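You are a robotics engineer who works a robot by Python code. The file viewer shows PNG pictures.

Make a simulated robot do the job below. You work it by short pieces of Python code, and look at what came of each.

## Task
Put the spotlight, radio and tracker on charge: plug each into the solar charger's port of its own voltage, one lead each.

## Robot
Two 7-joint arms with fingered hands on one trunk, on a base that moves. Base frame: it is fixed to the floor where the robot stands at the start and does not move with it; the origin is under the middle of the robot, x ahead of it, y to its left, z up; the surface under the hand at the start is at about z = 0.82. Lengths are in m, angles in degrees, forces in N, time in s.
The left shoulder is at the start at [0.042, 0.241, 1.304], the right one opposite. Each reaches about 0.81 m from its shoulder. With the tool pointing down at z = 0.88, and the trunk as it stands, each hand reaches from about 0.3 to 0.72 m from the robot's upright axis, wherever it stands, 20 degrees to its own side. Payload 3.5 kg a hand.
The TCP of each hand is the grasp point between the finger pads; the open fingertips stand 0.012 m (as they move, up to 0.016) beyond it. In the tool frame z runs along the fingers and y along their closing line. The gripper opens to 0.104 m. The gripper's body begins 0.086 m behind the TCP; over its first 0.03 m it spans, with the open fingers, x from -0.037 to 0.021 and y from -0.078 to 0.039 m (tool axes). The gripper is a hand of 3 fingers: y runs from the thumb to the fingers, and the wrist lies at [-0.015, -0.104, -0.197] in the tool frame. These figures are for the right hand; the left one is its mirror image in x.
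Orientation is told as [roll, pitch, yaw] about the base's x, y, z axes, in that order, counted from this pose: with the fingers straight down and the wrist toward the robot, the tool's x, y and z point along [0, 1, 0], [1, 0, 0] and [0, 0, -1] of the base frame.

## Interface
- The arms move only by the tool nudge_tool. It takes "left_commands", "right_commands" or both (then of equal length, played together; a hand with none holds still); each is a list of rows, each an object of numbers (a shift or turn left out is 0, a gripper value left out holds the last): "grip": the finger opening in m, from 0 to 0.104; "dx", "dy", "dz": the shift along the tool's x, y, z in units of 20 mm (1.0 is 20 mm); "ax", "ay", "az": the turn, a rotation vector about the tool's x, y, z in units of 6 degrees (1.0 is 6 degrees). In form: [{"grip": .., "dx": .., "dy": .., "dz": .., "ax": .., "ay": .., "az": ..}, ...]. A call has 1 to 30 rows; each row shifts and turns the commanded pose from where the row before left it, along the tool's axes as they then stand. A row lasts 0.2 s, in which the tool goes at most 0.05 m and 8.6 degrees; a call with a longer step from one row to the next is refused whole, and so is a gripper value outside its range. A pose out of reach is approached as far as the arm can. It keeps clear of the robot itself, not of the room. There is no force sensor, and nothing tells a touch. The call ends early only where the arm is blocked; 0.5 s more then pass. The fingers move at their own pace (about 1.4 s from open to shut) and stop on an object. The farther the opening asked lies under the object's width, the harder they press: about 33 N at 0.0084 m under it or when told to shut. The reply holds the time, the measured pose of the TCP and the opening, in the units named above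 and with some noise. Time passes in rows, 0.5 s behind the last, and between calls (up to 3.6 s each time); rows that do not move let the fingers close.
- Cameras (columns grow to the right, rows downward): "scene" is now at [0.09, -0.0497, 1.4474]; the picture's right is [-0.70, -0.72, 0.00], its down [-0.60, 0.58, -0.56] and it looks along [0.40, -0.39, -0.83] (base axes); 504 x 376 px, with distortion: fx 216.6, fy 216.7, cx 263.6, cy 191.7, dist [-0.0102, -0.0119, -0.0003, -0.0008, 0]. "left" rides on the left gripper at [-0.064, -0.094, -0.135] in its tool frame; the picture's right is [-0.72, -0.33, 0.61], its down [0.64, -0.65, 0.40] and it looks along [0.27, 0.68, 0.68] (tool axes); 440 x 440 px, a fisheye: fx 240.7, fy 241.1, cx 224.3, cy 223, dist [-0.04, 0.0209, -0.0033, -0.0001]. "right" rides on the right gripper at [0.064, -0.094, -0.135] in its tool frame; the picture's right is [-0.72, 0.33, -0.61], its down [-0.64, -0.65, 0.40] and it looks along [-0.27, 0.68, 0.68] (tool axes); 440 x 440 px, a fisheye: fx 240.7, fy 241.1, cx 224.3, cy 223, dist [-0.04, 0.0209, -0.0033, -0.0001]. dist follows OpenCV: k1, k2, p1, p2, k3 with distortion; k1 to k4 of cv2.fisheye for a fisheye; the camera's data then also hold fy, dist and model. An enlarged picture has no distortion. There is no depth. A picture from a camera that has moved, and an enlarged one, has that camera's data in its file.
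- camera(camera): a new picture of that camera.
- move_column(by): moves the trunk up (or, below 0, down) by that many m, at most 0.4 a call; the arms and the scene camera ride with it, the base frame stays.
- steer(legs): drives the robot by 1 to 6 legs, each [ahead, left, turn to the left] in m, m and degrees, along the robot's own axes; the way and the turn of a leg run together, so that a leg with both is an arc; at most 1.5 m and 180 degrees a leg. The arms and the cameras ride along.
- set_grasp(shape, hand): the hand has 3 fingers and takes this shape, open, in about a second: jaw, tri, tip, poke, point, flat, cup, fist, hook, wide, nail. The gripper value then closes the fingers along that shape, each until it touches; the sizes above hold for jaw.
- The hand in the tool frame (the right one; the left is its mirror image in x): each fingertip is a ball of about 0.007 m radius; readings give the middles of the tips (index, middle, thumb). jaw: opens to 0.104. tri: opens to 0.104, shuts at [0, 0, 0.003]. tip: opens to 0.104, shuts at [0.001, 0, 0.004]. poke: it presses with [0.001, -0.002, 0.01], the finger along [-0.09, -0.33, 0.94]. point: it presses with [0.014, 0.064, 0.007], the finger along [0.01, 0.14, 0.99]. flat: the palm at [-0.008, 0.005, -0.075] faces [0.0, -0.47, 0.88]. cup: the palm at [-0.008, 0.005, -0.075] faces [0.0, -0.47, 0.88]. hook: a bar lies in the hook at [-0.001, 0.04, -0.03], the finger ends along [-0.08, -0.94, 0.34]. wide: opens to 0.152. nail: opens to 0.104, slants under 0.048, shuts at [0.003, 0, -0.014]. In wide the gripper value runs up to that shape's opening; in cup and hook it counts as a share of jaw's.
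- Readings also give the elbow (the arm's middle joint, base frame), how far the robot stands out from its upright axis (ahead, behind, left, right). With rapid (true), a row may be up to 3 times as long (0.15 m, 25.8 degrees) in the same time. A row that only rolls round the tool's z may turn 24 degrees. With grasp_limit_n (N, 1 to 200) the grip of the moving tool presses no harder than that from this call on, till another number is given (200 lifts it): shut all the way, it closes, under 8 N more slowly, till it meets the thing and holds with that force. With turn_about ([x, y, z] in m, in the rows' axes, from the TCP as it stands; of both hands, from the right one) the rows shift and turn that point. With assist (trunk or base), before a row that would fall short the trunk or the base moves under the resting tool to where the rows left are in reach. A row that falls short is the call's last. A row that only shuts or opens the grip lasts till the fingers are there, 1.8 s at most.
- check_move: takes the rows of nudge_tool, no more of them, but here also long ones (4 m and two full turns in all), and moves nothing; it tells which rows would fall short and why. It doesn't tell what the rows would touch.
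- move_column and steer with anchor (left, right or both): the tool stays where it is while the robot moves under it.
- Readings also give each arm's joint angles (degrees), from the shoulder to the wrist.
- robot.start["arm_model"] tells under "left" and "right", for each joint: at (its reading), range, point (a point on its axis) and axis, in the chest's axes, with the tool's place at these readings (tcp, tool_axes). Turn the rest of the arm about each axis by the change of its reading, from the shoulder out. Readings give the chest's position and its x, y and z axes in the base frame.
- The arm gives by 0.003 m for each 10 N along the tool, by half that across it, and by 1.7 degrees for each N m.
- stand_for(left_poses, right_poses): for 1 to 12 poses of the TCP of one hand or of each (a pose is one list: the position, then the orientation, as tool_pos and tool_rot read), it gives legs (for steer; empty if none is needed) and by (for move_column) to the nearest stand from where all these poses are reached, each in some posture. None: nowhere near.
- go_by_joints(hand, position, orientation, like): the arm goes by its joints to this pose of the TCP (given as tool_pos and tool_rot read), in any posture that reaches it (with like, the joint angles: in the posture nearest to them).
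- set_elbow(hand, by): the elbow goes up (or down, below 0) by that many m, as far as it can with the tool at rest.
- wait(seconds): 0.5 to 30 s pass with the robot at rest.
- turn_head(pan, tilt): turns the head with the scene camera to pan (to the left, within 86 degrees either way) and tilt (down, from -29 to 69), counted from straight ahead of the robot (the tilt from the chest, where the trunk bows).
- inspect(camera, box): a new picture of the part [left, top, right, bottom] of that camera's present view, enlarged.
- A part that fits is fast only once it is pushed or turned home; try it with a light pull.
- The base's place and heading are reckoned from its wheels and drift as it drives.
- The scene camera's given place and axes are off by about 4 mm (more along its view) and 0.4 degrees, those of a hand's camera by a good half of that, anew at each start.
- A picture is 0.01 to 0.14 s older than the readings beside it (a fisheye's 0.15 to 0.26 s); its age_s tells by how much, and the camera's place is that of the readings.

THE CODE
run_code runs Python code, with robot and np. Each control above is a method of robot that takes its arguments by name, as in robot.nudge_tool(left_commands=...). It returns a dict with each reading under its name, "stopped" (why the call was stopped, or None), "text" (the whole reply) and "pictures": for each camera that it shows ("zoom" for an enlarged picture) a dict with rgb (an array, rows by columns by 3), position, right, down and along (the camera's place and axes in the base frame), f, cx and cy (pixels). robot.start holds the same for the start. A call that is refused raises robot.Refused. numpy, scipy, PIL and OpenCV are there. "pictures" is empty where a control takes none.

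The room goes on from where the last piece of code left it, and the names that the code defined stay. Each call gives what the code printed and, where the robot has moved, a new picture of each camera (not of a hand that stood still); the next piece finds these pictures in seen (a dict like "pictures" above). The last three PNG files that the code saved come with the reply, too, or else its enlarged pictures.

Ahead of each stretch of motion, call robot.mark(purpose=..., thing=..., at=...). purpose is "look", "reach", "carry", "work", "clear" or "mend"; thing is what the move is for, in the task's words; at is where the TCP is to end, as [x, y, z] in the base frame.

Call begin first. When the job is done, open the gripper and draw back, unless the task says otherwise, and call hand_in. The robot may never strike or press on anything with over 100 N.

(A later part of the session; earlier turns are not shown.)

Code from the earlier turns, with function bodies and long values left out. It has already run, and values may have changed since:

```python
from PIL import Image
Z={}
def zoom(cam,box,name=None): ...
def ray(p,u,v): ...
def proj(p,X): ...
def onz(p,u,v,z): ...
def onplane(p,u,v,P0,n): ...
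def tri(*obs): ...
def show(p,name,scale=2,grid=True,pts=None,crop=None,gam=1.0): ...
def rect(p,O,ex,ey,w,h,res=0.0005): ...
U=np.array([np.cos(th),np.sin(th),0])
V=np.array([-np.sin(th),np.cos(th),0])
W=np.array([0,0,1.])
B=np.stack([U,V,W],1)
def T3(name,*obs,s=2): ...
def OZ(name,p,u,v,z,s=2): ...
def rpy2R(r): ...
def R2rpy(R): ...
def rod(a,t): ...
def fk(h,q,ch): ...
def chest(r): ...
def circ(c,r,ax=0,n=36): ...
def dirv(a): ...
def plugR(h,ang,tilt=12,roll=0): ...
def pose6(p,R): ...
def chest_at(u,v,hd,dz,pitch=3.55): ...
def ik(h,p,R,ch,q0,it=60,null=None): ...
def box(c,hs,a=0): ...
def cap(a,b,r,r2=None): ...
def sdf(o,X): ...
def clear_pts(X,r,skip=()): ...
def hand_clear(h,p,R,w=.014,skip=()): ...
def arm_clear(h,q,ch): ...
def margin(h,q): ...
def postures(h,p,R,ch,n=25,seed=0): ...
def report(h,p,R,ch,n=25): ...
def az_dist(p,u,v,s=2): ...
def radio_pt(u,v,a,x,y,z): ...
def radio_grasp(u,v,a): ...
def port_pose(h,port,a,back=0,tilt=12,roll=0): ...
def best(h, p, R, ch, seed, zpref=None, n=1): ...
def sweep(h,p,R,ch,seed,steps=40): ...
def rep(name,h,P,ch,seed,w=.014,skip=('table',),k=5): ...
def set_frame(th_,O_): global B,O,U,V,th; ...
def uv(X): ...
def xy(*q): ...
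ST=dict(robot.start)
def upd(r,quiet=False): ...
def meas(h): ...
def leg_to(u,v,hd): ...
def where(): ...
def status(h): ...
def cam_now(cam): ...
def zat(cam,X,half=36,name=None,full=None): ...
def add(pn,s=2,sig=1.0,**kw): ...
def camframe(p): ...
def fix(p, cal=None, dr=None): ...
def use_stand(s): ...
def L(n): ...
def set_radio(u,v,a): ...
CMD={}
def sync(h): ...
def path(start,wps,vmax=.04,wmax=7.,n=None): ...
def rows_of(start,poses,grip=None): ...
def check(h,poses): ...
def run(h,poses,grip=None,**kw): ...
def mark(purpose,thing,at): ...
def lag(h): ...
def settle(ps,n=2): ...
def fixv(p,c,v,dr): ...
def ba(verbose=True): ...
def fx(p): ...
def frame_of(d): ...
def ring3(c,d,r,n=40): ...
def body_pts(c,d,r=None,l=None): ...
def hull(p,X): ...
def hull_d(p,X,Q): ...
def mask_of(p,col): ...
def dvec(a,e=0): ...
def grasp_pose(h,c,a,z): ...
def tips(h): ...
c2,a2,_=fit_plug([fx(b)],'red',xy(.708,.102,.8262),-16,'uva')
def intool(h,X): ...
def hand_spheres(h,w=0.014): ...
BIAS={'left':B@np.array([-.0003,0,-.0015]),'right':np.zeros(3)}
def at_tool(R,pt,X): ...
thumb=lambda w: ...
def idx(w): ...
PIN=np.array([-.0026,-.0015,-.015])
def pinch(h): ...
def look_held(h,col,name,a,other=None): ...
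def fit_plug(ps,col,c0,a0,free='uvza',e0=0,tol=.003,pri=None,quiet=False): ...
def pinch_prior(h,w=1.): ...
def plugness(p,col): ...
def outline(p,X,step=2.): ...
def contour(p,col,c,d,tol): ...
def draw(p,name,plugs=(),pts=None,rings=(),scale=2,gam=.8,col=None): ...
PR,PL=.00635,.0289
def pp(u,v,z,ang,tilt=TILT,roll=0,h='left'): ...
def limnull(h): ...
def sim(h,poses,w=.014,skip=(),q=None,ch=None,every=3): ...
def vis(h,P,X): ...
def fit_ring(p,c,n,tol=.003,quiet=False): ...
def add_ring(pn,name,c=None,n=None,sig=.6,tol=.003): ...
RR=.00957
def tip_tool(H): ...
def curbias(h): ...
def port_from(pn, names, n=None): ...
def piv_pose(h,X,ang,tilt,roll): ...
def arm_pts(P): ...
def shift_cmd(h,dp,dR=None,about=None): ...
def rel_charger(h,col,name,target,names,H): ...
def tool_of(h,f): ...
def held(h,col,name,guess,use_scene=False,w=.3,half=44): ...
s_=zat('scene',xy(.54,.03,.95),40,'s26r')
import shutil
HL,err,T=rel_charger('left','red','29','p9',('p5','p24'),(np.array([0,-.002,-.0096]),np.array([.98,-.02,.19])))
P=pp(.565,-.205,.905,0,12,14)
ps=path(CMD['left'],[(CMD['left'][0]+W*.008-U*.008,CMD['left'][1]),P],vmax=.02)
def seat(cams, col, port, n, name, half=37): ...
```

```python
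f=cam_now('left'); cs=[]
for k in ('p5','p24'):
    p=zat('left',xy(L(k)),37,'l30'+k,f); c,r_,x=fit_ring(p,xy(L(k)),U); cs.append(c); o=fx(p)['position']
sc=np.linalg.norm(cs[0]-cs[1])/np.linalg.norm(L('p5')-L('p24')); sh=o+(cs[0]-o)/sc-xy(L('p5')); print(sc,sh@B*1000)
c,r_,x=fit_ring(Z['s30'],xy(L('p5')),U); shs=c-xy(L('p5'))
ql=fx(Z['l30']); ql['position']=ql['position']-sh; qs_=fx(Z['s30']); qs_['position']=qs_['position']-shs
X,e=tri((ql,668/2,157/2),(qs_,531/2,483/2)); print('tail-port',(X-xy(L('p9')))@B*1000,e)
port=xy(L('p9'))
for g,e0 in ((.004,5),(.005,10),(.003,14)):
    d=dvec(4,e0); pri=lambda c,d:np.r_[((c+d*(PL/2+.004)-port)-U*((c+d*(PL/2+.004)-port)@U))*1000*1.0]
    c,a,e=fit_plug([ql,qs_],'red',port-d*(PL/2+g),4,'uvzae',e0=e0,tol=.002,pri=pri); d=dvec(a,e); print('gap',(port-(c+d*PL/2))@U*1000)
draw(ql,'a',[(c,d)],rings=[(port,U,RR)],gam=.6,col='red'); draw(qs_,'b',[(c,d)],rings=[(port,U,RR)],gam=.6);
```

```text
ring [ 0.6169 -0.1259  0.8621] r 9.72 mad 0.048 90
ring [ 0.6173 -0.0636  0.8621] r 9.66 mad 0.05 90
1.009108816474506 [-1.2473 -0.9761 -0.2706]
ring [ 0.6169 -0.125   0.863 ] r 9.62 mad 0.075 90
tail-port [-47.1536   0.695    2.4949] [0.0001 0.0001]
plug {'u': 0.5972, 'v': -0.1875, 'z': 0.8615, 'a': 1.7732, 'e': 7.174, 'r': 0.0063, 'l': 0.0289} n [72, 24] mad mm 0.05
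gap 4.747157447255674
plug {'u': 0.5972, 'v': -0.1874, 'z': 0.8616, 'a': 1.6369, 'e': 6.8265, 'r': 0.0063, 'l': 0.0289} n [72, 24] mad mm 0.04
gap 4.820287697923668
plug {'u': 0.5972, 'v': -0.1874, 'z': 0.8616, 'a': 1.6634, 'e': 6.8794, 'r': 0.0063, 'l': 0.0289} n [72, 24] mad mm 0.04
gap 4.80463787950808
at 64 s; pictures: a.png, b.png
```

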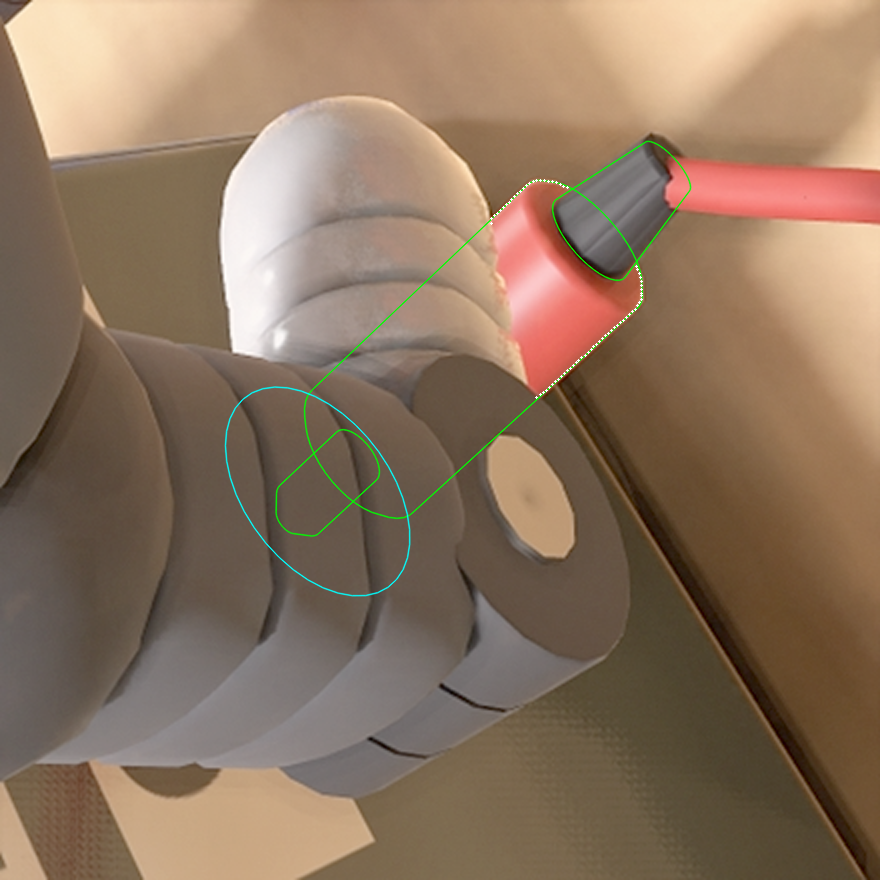

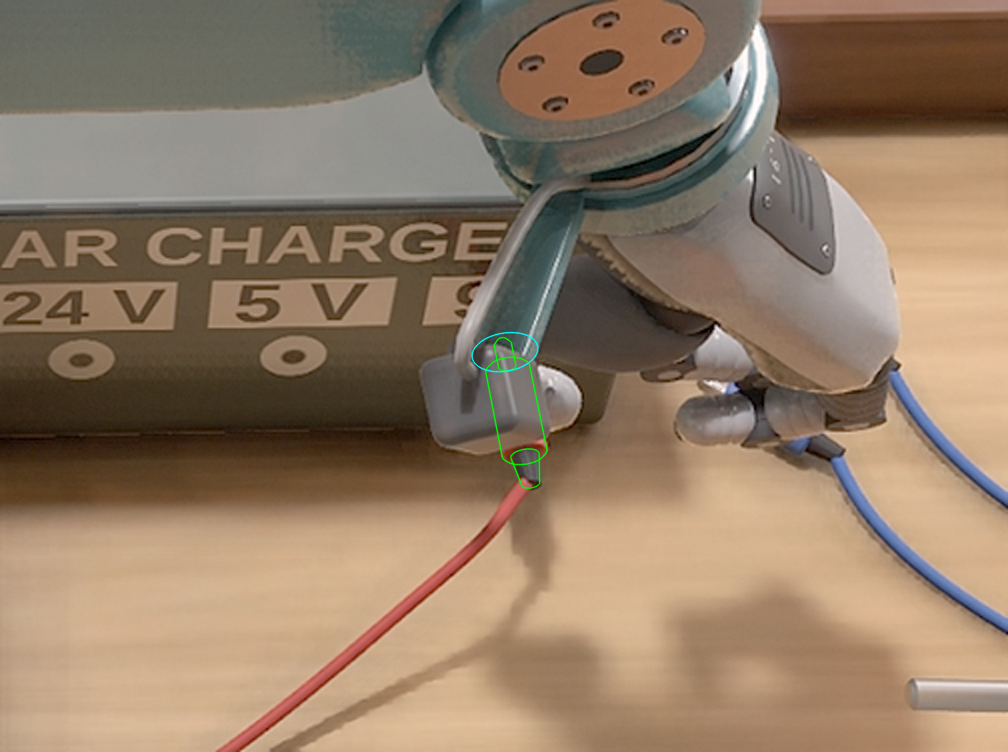

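```python
BIAS['left']=B@np.array([.0007,.0002,-.0028])
Xg=c-d*.008
Rg=plugR('left',0,15,12); G=at_tool(Rg,PIN+[0,0,-.0005],Xg-BIAS['left']+sh*.5)
ps=path(CMD['left'],[(G[0]+Rg@np.array([0,0,-.016]),Rg),G],vmax=.013); sim('left',ps,.03,every=0)
mark('mend','radio lead in the 9 V port, press home',G[0])
r=run('left',settle(ps,2),grip=.027)
HL,err,T=rel_charger('left','red','31','p9',('p5','p24'),(np.array([.005,-.0015,-.0145]),d@Rg)); print(ST['left_fingertips'])
```

```text
rows 6 worst hand (0.009, 'charger', 6, 5) arm (0.0165, 'aerial', 8, 3) err 0.0 margin 45
left uvz [ 0.597  -0.1872  0.8473] rot [15.0, 12.2, -110.6] w 0.026 q [ 58.8  22.9 -79.2  68.2  52.5 -48.1 -14. ] elb [0.4802 0.1299 1.1429] (0.0163, 'aerial', 8)
  lag uvz mm [ 2.6 -0.3 -1.7] deg [ 0.2  -0.   -0.18]
scale 1.0035 0.9993 shift [array([-0.06, -1.89, -1.58]), array([-0.06, -1.97, -1.49])]
held: inliers 157 uvz [ 0.5968 -0.1891  0.8602] head 0.8 pitch 5.3 in tool [ 0.0036 -0.0033 -0.0144] [ 0.9842 -0.0356  0.1728]
tip-port uvz mm [3.92 0.19 0.11]
[[-0.0027, 0.0205, -0.013], [0.009, -0.0047, -0.0472], [-0.0019, -0.0211, -0.0148]]
at 65 s; pictures: scene, left, b.png, a.png
```

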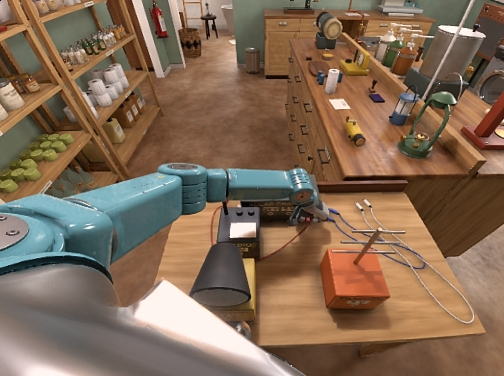

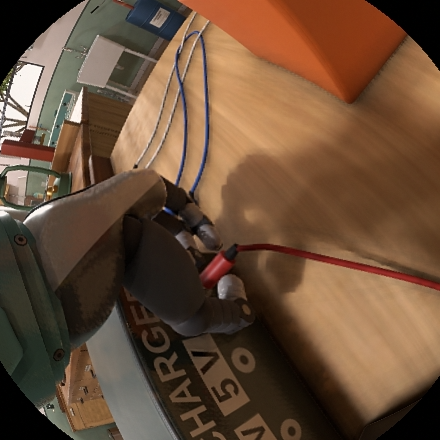

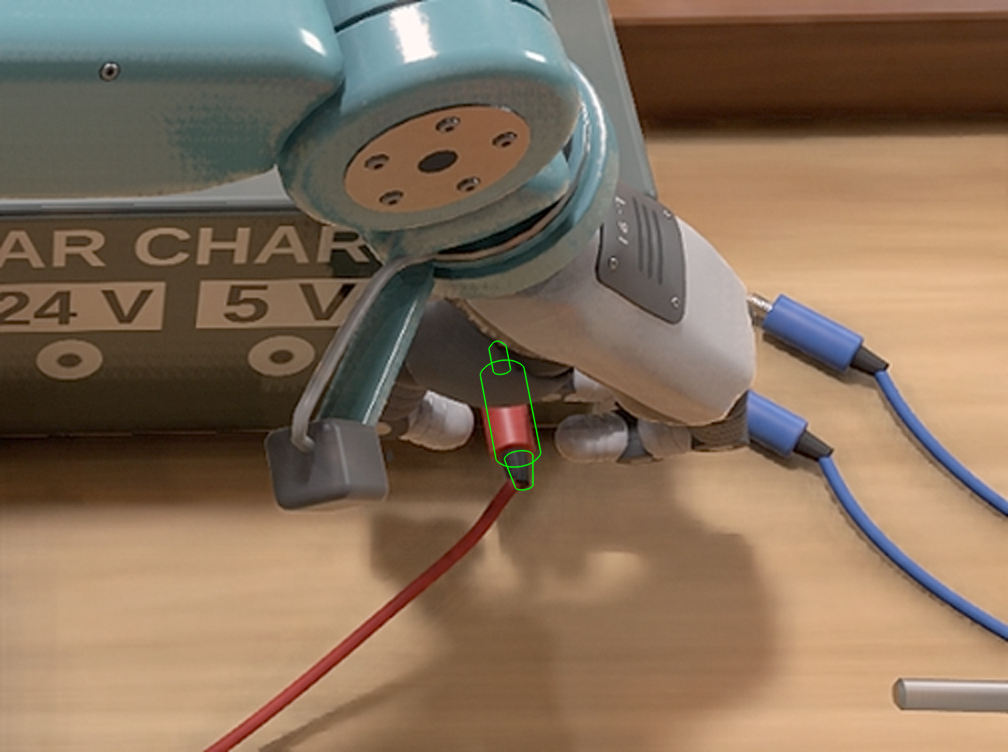

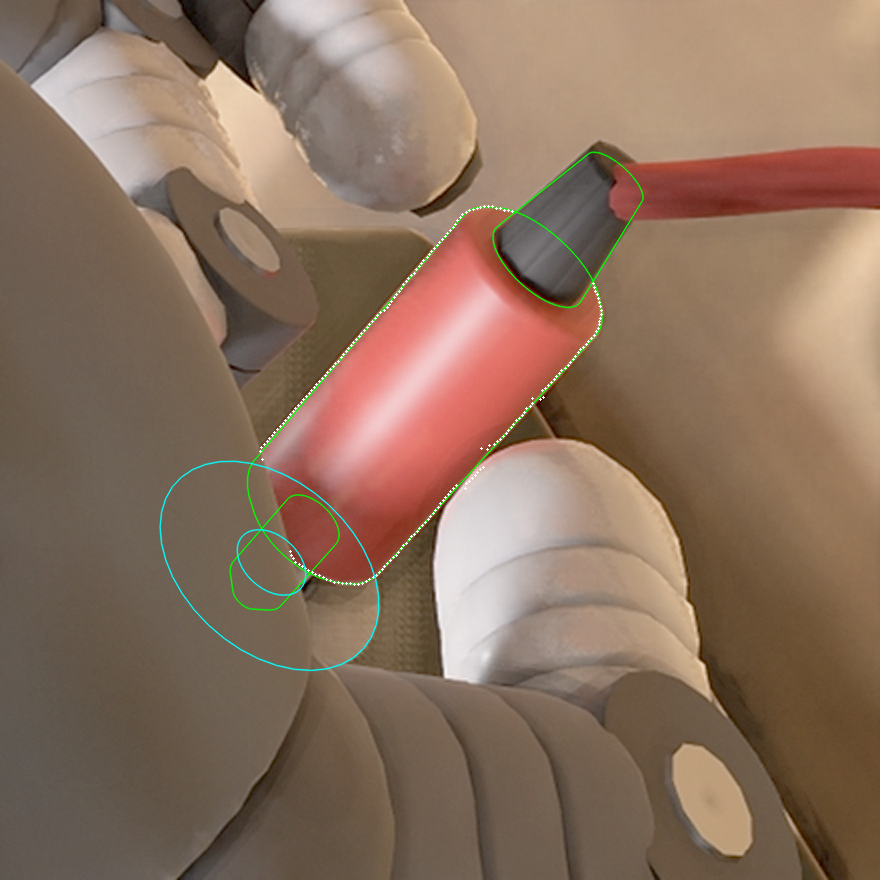

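```python
Rc=CMD['left'][1]
P=(CMD['left'][0]+Rc@np.array([-.001,-.0013,0]),Rc)
r=run('left',[P,P,P],grip=[None,0.,None],grasp_limit_n=25)
P1=shift_cmd('left',W*.0022); P2=(P1[0]+U*.008+V*.0015,P1[1])
r=run('left',settle([P1]+path(P1,[P2],n=4),2)); print(ST['left_fingertips'])
HL,err,T=rel_charger('left','red','32','p9',('p5','p24'),(np.array([.003,-.002,-.0144]),np.array([.97,-.02,.24])))
```

```text
left uvz [ 0.5963 -0.1849  0.8463] rot [15.0, 12.2, -110.6] w 0.0054 q [ 58.6  23.4 -79.2  69.   52.2 -48.2 -13.7] elb [0.4826 0.1302 1.14  ] (0.0158, 'aerial', 8)
  lag uvz mm [ 2.8  0.6 -2.7] deg [ 0.2  -0.   -0.18]
left uvz [ 0.5969 -0.1846  0.8481] rot [14.9, 12.2, -110.9] w 0.0058 q [ 58.9  23.2 -79.   68.1  53.4 -48.1 -15.1] elb [0.481  0.1304 1.1446] (0.0138, 'aerial', 8)
  lag uvz mm [-4.5 -0.6 -3.1] deg [ 0.2   0.1  -0.45]
[[-0.0044, 0.0079, -0.0142], [0.0083, -0.0019, -0.0591], [-0.0037, -0.0122, -0.0165]]
scale 1.009 1.0052 shift [array([-0.73, -1.11,  0.68]), array([-0.74, -1.18,  0.85])]
held: inliers 123 uvz [ 0.5964 -0.187   0.8647] head -2.0 pitch 0.7 in tool [ 0.0033 -0.0029 -0.0153] [0.9711 0.0225 0.2375]
tip-port uvz mm [4.28 0.34 0.46]
at 69 s; pictures: scene, left, b.png, a.png
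```

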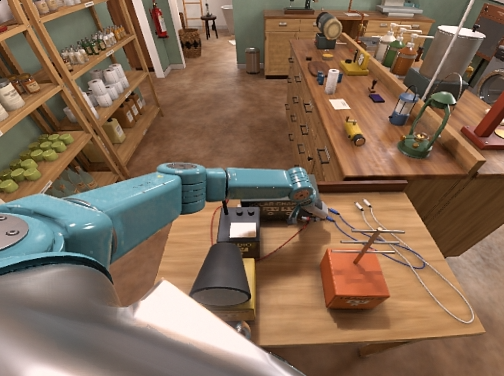

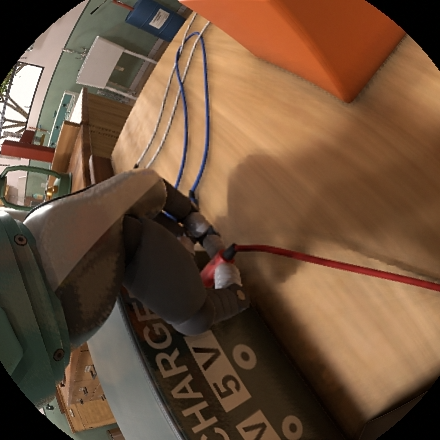

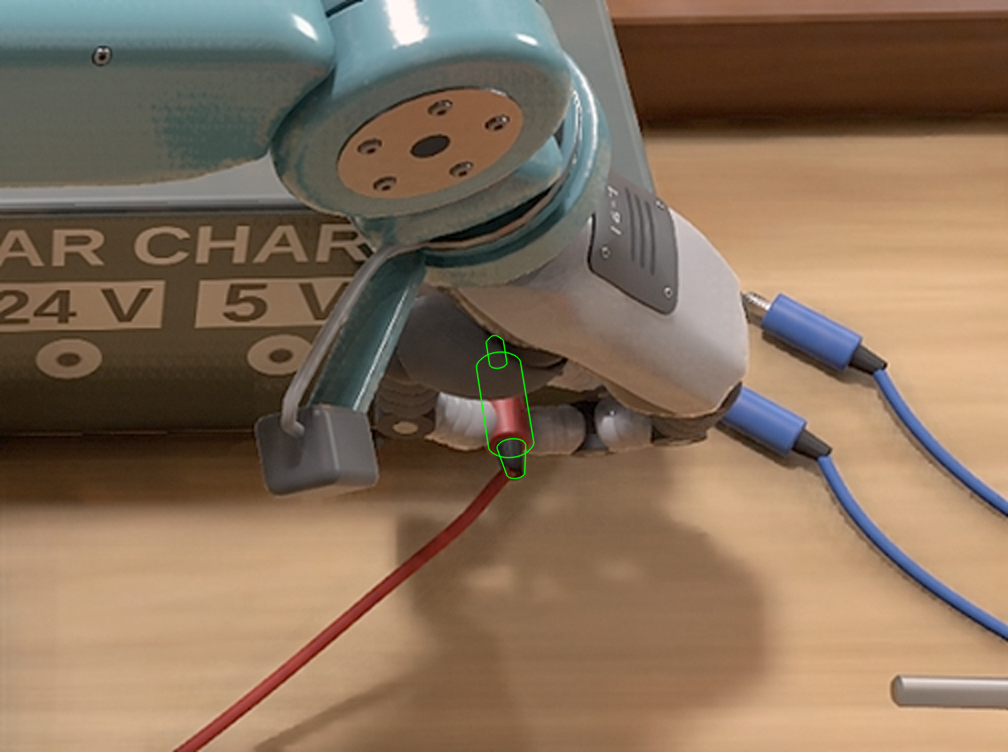

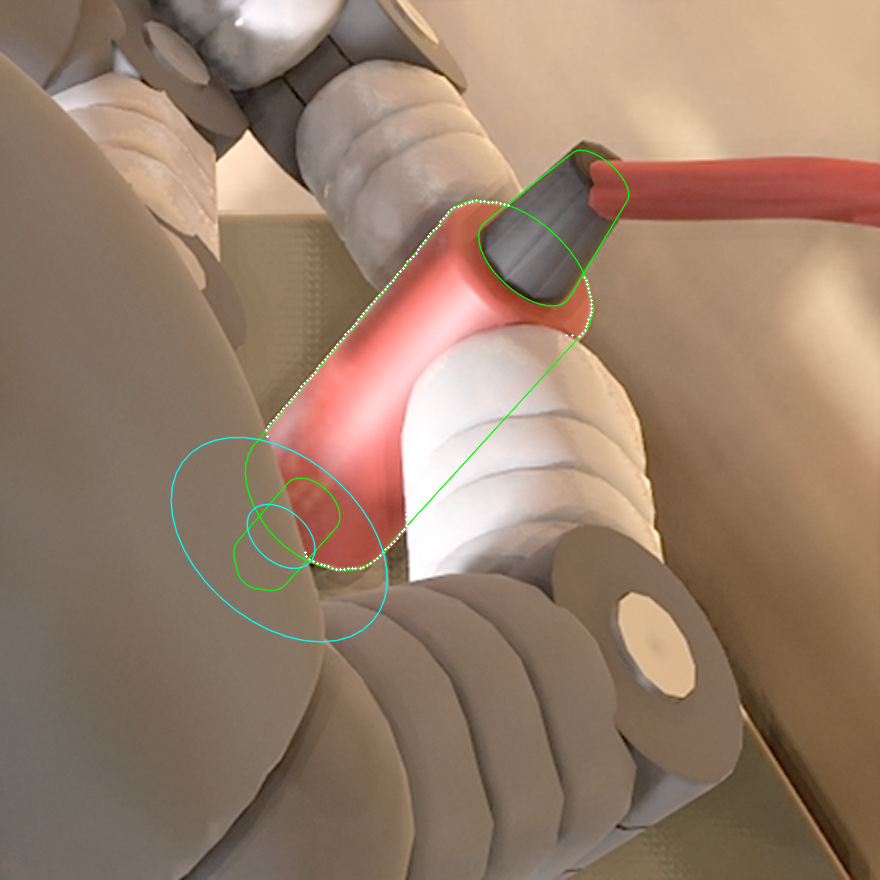

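```python
P=shift_cmd('left',U*.005+V*.0006)
r=run('left',settle(path(CMD['left'],[P],n=3),2)); print(ST['left_fingertips'])
HL,err,T=rel_charger('left','red','33','p9',('p5','p24'),HL)
```

```text
left uvz [ 0.6018 -0.1842  0.8478] rot [14.9, 12.2, -111.0] w 0.0057 q [ 59.1  23.  -78.8  66.9  54.3 -47.7 -16.5] elb [0.4841 0.1296 1.1434] (0.0126, 'aerial', 8)
  lag uvz mm [-4.7 -0.8 -3.4] deg [ 0.2   0.1  -0.55]
[[-0.0044, 0.0079, -0.0142], [0.0083, -0.0019, -0.0591], [-0.0037, -0.0122, -0.0165]]
scale 1.0079 1.0027 shift [array([-0.48, -0.63, -0.03]), array([-0.48, -0.73, -0.  ])]
held: inliers 119 uvz [ 0.6011 -0.1865  0.8639] head -3.0 pitch 0.1 in tool [ 0.003  -0.0029 -0.0156] [0.9688 0.0432 0.2441]
tip-port uvz mm [ 8.7  -0.07  0.2 ]
at 70 s; pictures: scene, left, b.png, a.png
```

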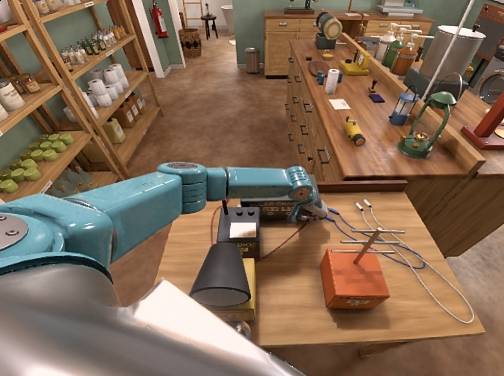

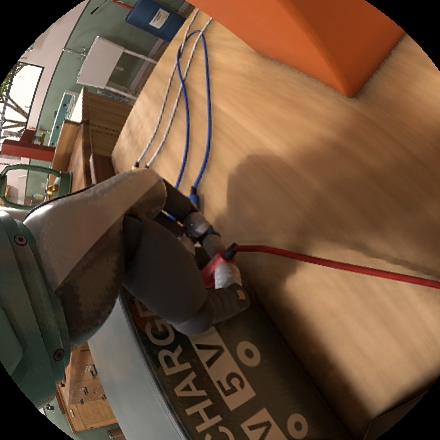

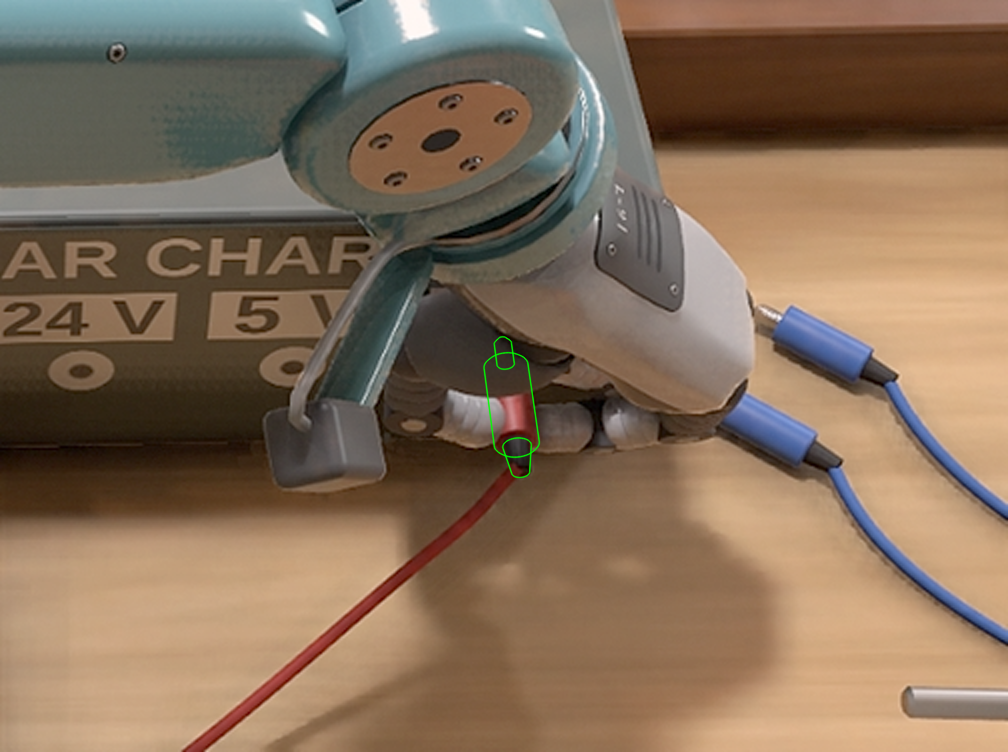

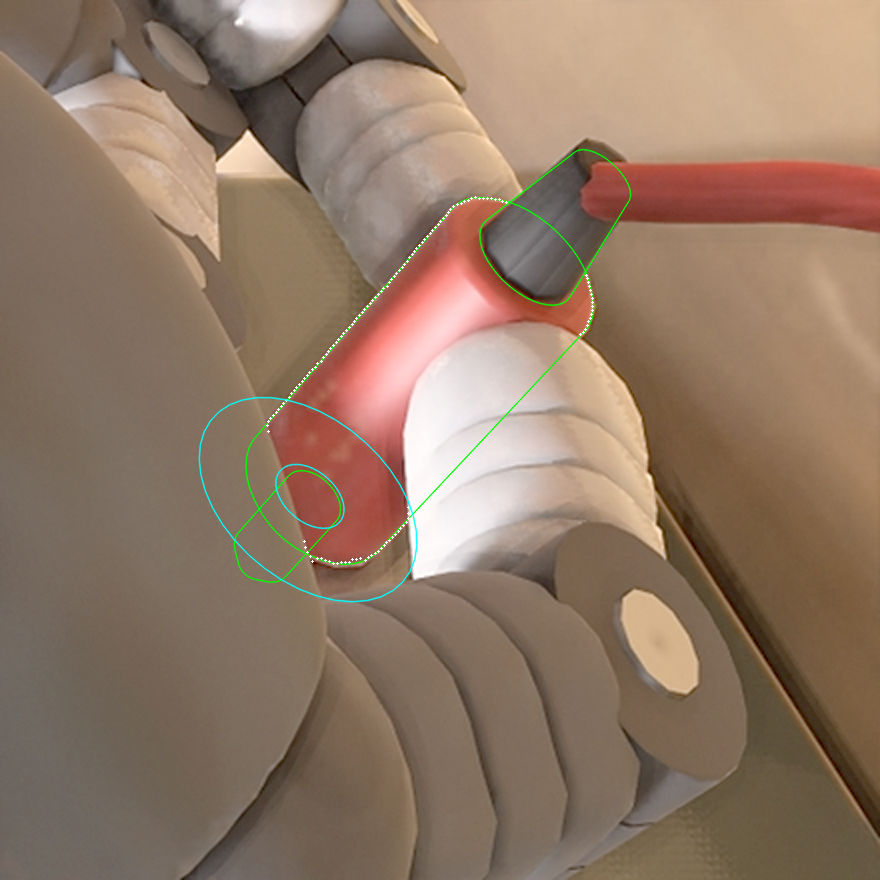

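```python
mark('work','radio lead in the 9 V port',CMD['left'][0])
P=shift_cmd('left',U*.002)
r=run('left',settle([P],2))
HL,err,T=rel_charger('left','red','34','p9',('p5','p24'),HL)
P=shift_cmd('left',-U*.010-V*.002)
r=run('left',settle(path(CMD['left'],[P],n=3),2))
HL,err,T=rel_charger('left','red','35','p9',('p5','p24'),HL)
```

```text
left uvz [ 0.6019 -0.1842  0.8479] rot [14.9, 12.2, -111.0] w 0.0058 q [ 59.1  23.  -78.8  66.8  54.5 -47.7 -16.7] elb [0.4812 0.1284 1.1423] (0.0127, 'aerial', 8)
  lag uvz mm [-6.6 -0.8 -3.3] deg [ 0.2   0.1  -0.55]
scale 1.0112 1.0072 shift [array([-0.93, -0.39, -0.19]), array([-0.93, -0.46, -0.2 ])]
held: inliers 126 uvz [ 0.6014 -0.1866  0.8638] head -1.7 pitch 0.3 in tool [ 0.0031 -0.0027 -0.0153] [0.9694 0.0184 0.2448]
tip-port uvz mm [9.45 0.14 0.29]
left uvz [ 0.6003 -0.186   0.8494] rot [15.0, 12.2, -110.6] w 0.0055 q [ 58.9  23.1 -78.8  67.8  53.1 -48.2 -15. ] elb [0.4837 0.1331 1.1433] (0.0138, 'aerial', 8)
  lag uvz mm [ 1.9 -0.6 -1.8] deg [ 0.2  -0.   -0.18]
scale 1.0157 1.0117 shift [array([-1.45, -1.13, -0.09]), array([-1.46, -1.21, -0.05])]
held: inliers 123 uvz [ 0.6009 -0.1873  0.864 ] head -1.7 pitch -0.3 in tool [ 0.0042 -0.0027 -0.0151] [0.9659 0.0297 0.2572]
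tip-port uvz mm [9.43 0.2  0.15]
at 72 s; pictures: scene, b.png, a.png
```

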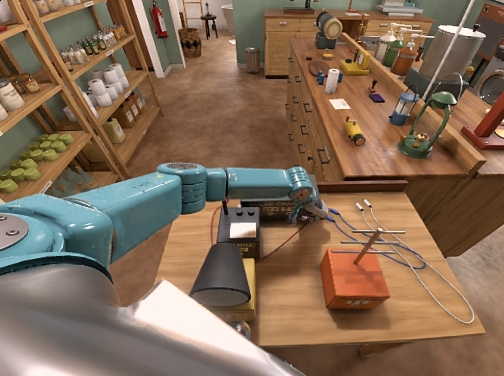

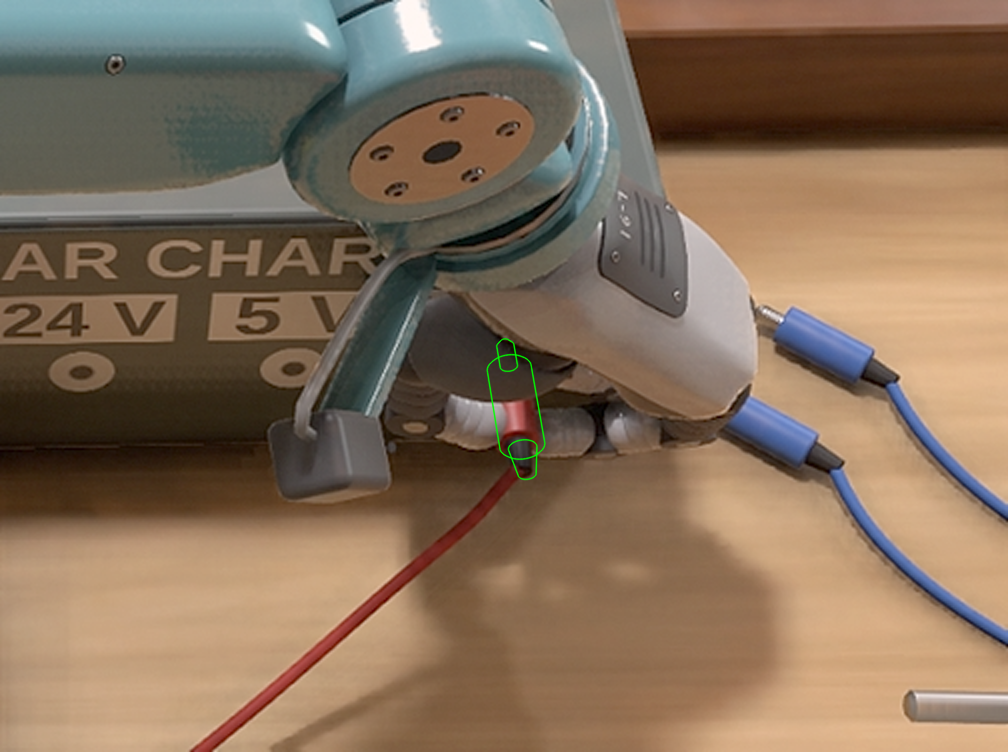

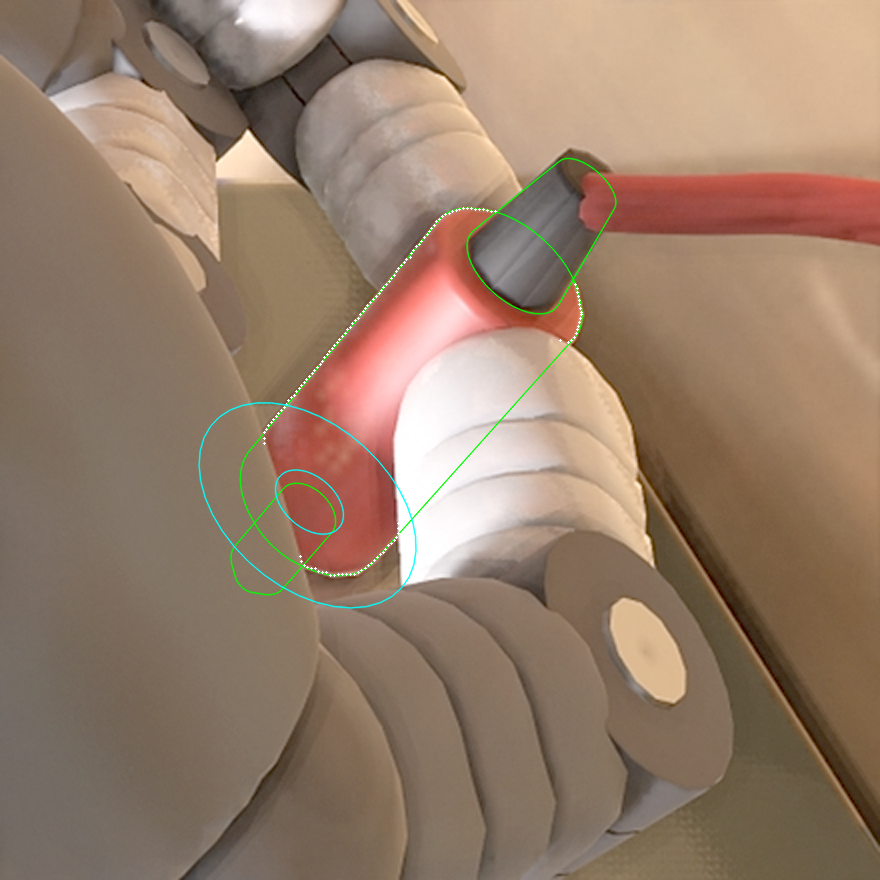

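```python
p0,Rc=CMD['left']
lift=(p0+Rc@np.array([-.004,0,-.028]),Rc)
wps=[lift,pp(.585,-.16,.99,-3,14,14),pp(.66,-.03,1.04,-12,16,6),pp(.68,.09,.99,-20,20,0),pp(.68,.11,.90,-22,20,0)]
ps=path(CMD['left'],wps,vmax=.035); q=sim('left',ps,.027,every=2); check('left',ps)
```

```text
0 [ 0.593 -0.188  0.86 ] [ 59.  24. -79.  71.  52. -50. -12.] e 0.0 elb [0.48 0.13 1.15] (0.0108, 'charger', 6) (0.0146, 'aerial', 8)
2 [ 0.588 -0.183  0.925] [ 65.  28. -77.  82.  55. -59. -10.] e 0.0 elb [0.5  0.15 1.17] (0.023, 'charger', 6) (0.0208, 'aerial', 7)
4 [ 0.593 -0.152  0.982] [ 69.  36. -74.  92.  62. -66. -13.] e 0.0 elb [0.51 0.18 1.2 ] (0.0592, 'charger', 0) (0.0425, 'aerial', 7)
6 [ 0.626 -0.103  1.011] [ 69.  46. -71.  95.  71. -62. -25.] e 0.0 elb [0.51 0.24 1.22] (0.0753, 'aerial', 17) (0.0583, 'aerial', 4)
8 [ 0.66  -0.048  1.025] [ 67.  56. -67.  94.  82. -59. -42.] e 0.0 elb [0.5  0.28 1.23] (0.0222, 'aerial', 16) (0.0775, 'aerial', 3)
10 [0.677 0.015 1.018] [ 62.  65. -64.  93.  95. -55. -60.] e 0.0 elb [0.48 0.33 1.24] (0.0417, 'aerial', 16) (0.0958, 'aerial', 1)
12 [0.686 0.074 0.99 ] [ 53.  72. -61.  88. 110. -51. -83.] e 0.0 elb [0.46 0.36 1.24] (0.0583, 'aerial', 12) (0.1204, 'aerial', 0)
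14 [0.687 0.102 0.931] [  45.   70.  -61.   79.  119.  -48. -100.] e 0.0 elb [0.46 0.36 1.22] (0.0332, 'charger', 1) (0.1329, 'aerial', 1)
16 [0.686 0.106 0.887] [  42.   66.  -61.   72.  122.  -47. -108.] e 0.0 elb [0.46 0.35 1.2 ] (0.0224, 'charger', 2) (0.1351, 'aerial', 1)
rows 17 worst hand (0.0108, 'charger', 6, 0) arm (0.0146, 'aerial', 8, 0) err 0.0 margin 42
check: every row is in reach
at 72 s; pictures: scene
```

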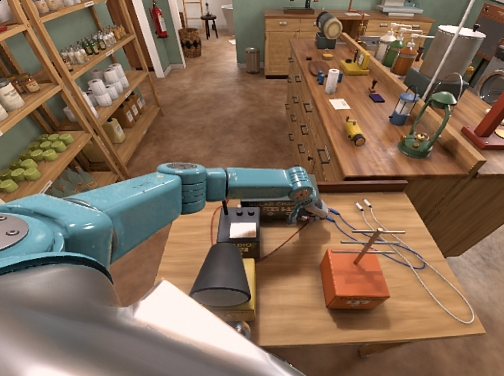

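```python
wps=[lift,pp(.585,-.16,1.0,-3,14,14),pp(.665,-.035,1.075,-12,14,6),pp(.68,.085,1.01,-20,20,0),pp(.678,.11,.895,-22,20,0)]
ps=path(CMD['left'],wps,vmax=.038); sim('left',path(CMD['left'],wps,vmax=.012),.027,every=0)
mark('clear','radio lead in the 9 V port',lift[0])
r=run('left',[CMD['left']],grip=.025)
mark('reach','other plug of the red lead',wps[-1][0])
r=run('left',settle(ps,2))
f=cam_now('left'); b=zat('left',xy(.69,.11,.83),60,'l36',f); draw(fx(b),'a',[(c2,dvec(a2))],pts=tips('left'),gam=.7)
s_=zat('scene',xy(L('p9'))-U*.02,32,'s36'); draw(fx(s_),'b',[(xy(L('p9'))-U*PL/2,U)],gam=.7);
```

```text
rows 50 worst hand (0.0069, 'charger', 6, 0) arm (0.0139, 'aerial', 8, 0) err 0.0 margin 43
left uvz [ 0.6005 -0.185   0.8482] rot [15.0, 12.2, -110.6] w 0.0265 q [ 58.8  23.1 -78.8  68.   53.  -48.2 -14.9] elb [0.4837 0.1331 1.1433] (0.0145, 'aerial', 8)
  lag uvz mm [ 2.   0.4 -3. ] deg [ 0.2  -0.   -0.18]
left uvz [0.6842 0.1072 0.8791] rot [19.8, 0.0, -132.6] w 0.0261 q [  39.7   64.7  -58.9   71.   121.3  -47.2 -109.7] elb [0.4554 0.3491 1.1925] (0.136, 'aerial', 1)
  lag uvz mm [-0.3  1.5 -2.7] deg [ 0.08  0.19 -0.18]
at 77 s; pictures: scene, left, a.png, b.png
```

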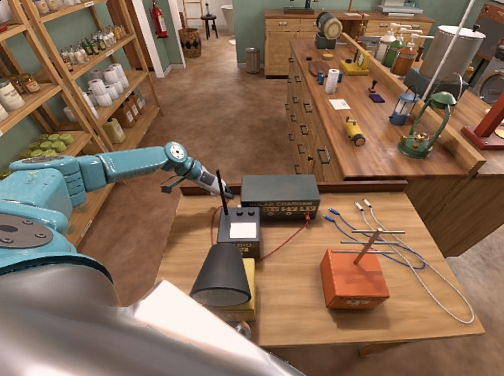

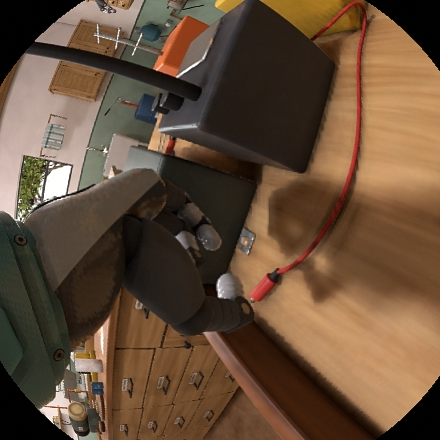

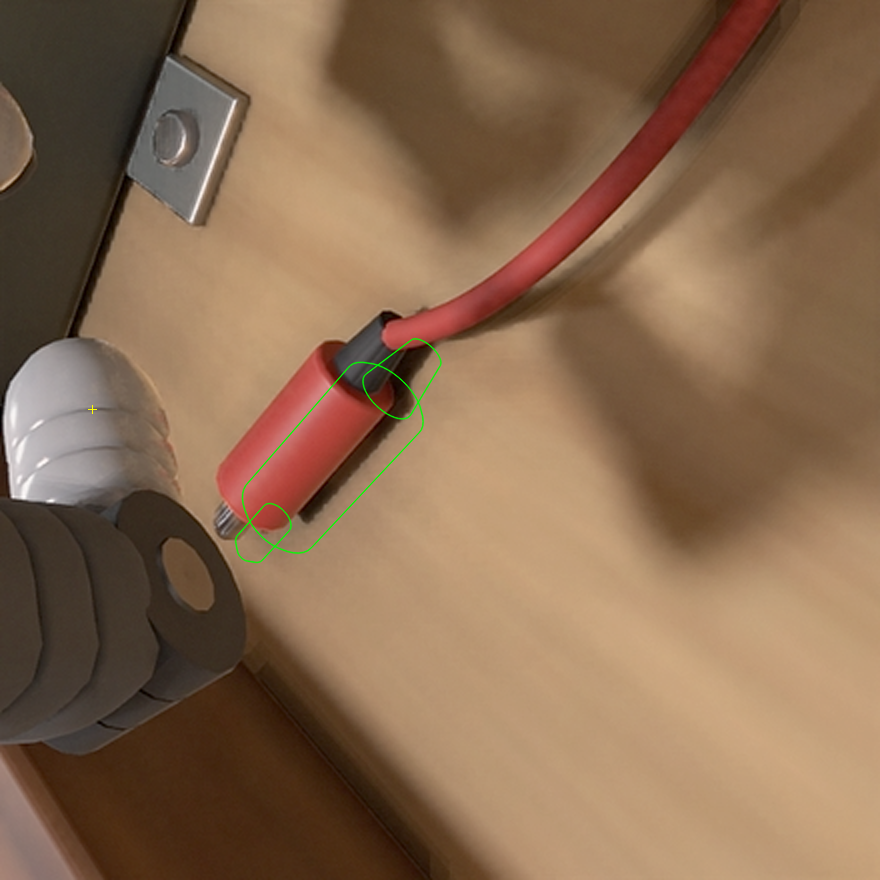

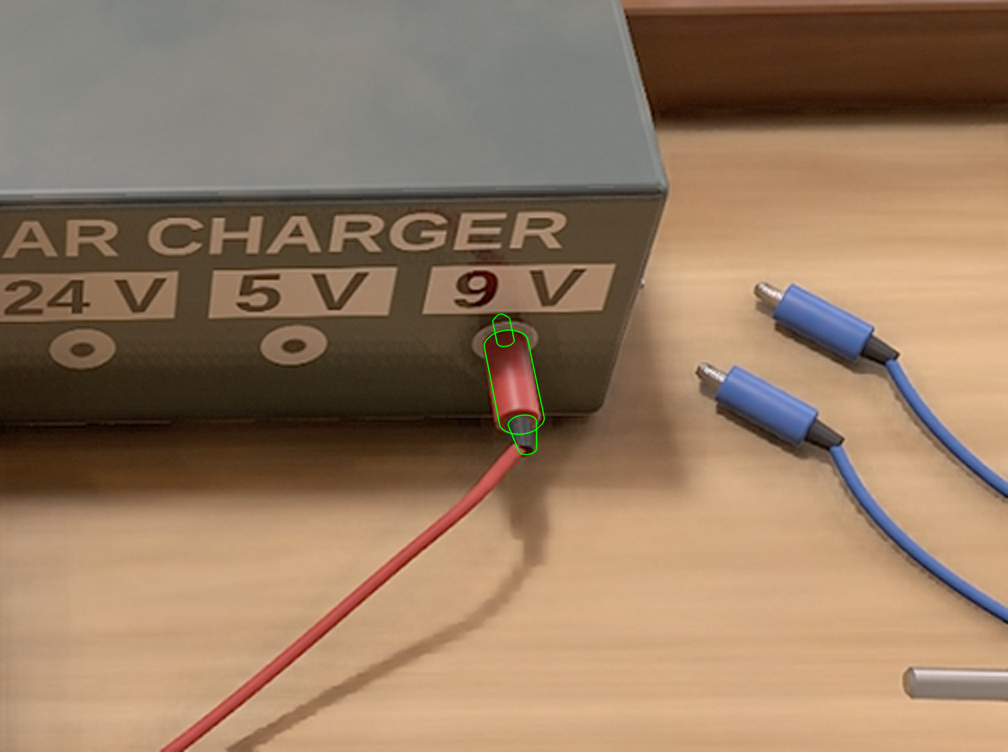

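```python
ZP=.8277   # height of a lying plug's axis
def find_lying(h,col,c0,a0,name,half=55,tol=.004):
    f=cam_now(h); p,R=tool_of(h,f); b=zat(h,c0,half,h[0]+name,f); q=fx(b); best=None
    for du in (0,-.004,.004):
      for dv in (0,-.005,.005):
        c=c0+dirv(a0)*du+dirv(a0+90)*dv; c[2]=ZP
        try: c,a,e=fit_plug([q],col,c,a0,'uva',tol=tol,quiet=True)
        except Exception: continue
        Q,s=contour(q,col,c,dvec(a),.0007); n=(np.abs(hull_d(q,body_pts(c,dvec(a)),Q)+.25)/s<.0002).sum() if len(Q) else 0
        if best is None or n>best[0]: best=(n,c,a)
    n,c,a=best; cz,az,_=fit_plug([q],col,c,a,'uvza',tol=.001,quiet=True)
    print('lying: inliers',n,uv(c),'head %.1f'%a,'| by size',uv(cz),'%.1f'%az,'| pic-cmd mm',((p-CMD[h][0])@B*1000).round(1))
    draw(q,'a',[(c,dvec(a))],gam=.7,col=col); return c,a,p-CMD[h][0]
c2,a2,bs=find_lying('left','red',xy(.704,.098,ZP),-20,'37')
```

```text
lying: inliers 237 [0.7057 0.099  0.8277] head -20.7 | by size [0.7054 0.0995 0.8282] -20.7 | pic-cmd mm [-0.   1.3 -2.8]
at 77 s; pictures: a.png
```

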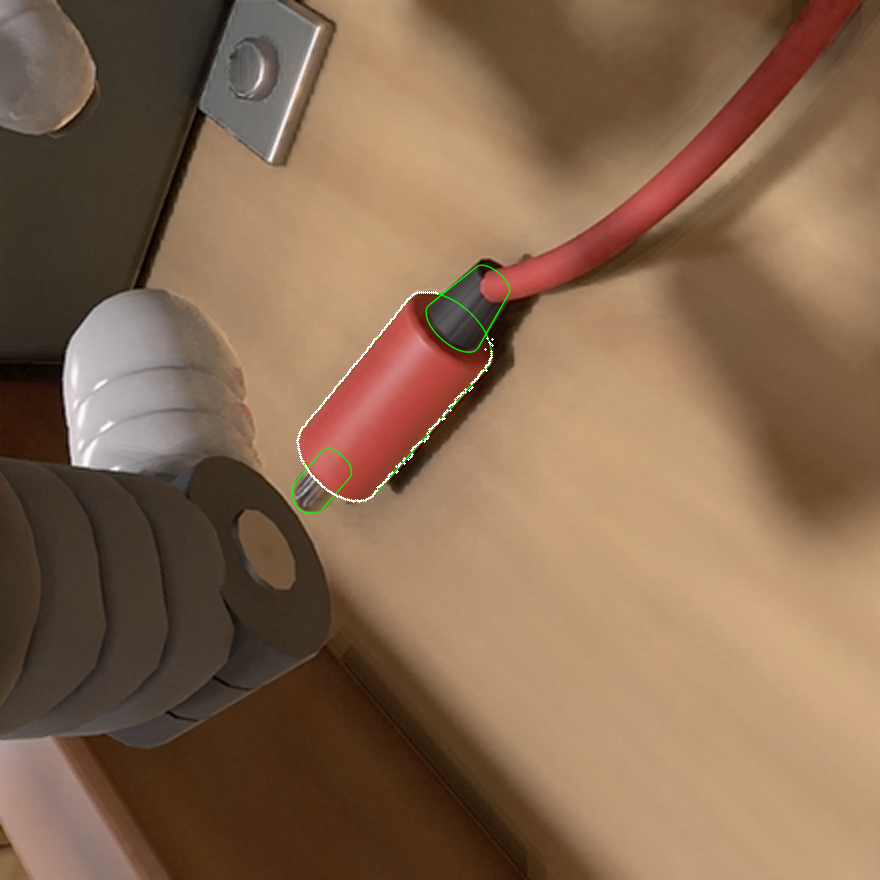

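```python
def mir(h,v): return np.array(v)*([1,1,1] if h=='left' else [-1,1,1])
def nail_down(h,c,a,bias,tilt=20,back=.0065,press=.0032,w=.024):
    Rn=plugR(h,a,tilt); X=c-dirv(a)*back; X[2]=ZP-press
    G=at_tool(Rn,mir(h,PIN),X-bias-Rn[:,1]*.001)
    ps=path(CMD[h],[(G[0]+W*.02,Rn),(G[0]+W*.006,Rn)],vmax=.018)+[(G[0]+W*.002,Rn),G]; sim(h,ps,w,skip=('table',),every=0)
    return G,ps
G,ps=nail_down('left',c2,a2,B@np.array([.0006,.0005,-.0023]))
mark('reach','other plug of the red lead',G[0])
r=run('left',settle(ps,1),grip=.024)
r=run('left',[G,G],grip=[0.,None],grasp_limit_n=6)
r=run('left',[G,G,G],grip=[0.,None,None],grasp_limit_n=20); print(ST['left_fingertips'],uv(tips('left')))
HL=held('left','red','38',(np.array([.003,-.0015,-.0125]),np.array([.94,0,.34])))
```

```text
rows 8 worst hand (0.014, 'charger', 2, 4) arm (0.1119, 'rail', 0, 7) err 0.0 margin 41
left uvz [0.7083 0.0957 0.815 ] rot [19.9, -0.4, -131.5] w 0.0251 q [  40.8   49.3  -55.7   46.   121.6  -52.2 -122.5] elb [0.4646 0.2852 1.1434] (0.1114, 'rail', 0)
  lag uvz mm [ 2.3 -1.9  1.4] deg [-0.34  0.24 -0.39]
left uvz [0.7068 0.0959 0.8154] rot [19.9, -0.5, -131.5] w 0.0135 q [  40.8   49.3  -55.8   46.1  121.6  -52.2 -122.4] elb [0.4625 0.2828 1.1446] (0.1113, 'rail', 0)
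  lag uvz mm [ 0.9 -1.7  1.8] deg [-0.43  0.27 -0.39]
left uvz [0.7074 0.0957 0.815 ] rot [19.9, -0.5, -131.5] w 0.0107 q [  40.8   49.2  -55.7   45.9  121.7  -52.2 -122.6] elb [0.466  0.2864 1.1439] (0.1108, 'rail', 0)
  lag uvz mm [ 1.5 -1.9  1.4] deg [-0.43  0.27 -0.39]
[[-0.0025, 0.0113, -0.0146], [0.0086, -0.0037, -0.0545], [-0.0029, -0.0104, -0.0161]] [[0.6966 0.0879 0.828 ]
 [0.6992 0.1034 0.8691]
 [0.7036 0.1085 0.8291]]
held: inliers 158 uvz [0.7044 0.0973 0.8284] head -19.5 pitch 2.4 in tool [ 0.0007 -0.0009 -0.0146] [ 0.9534 -0.0244  0.3003]
at 81 s; pictures: scene, left, a.png, b.png
```

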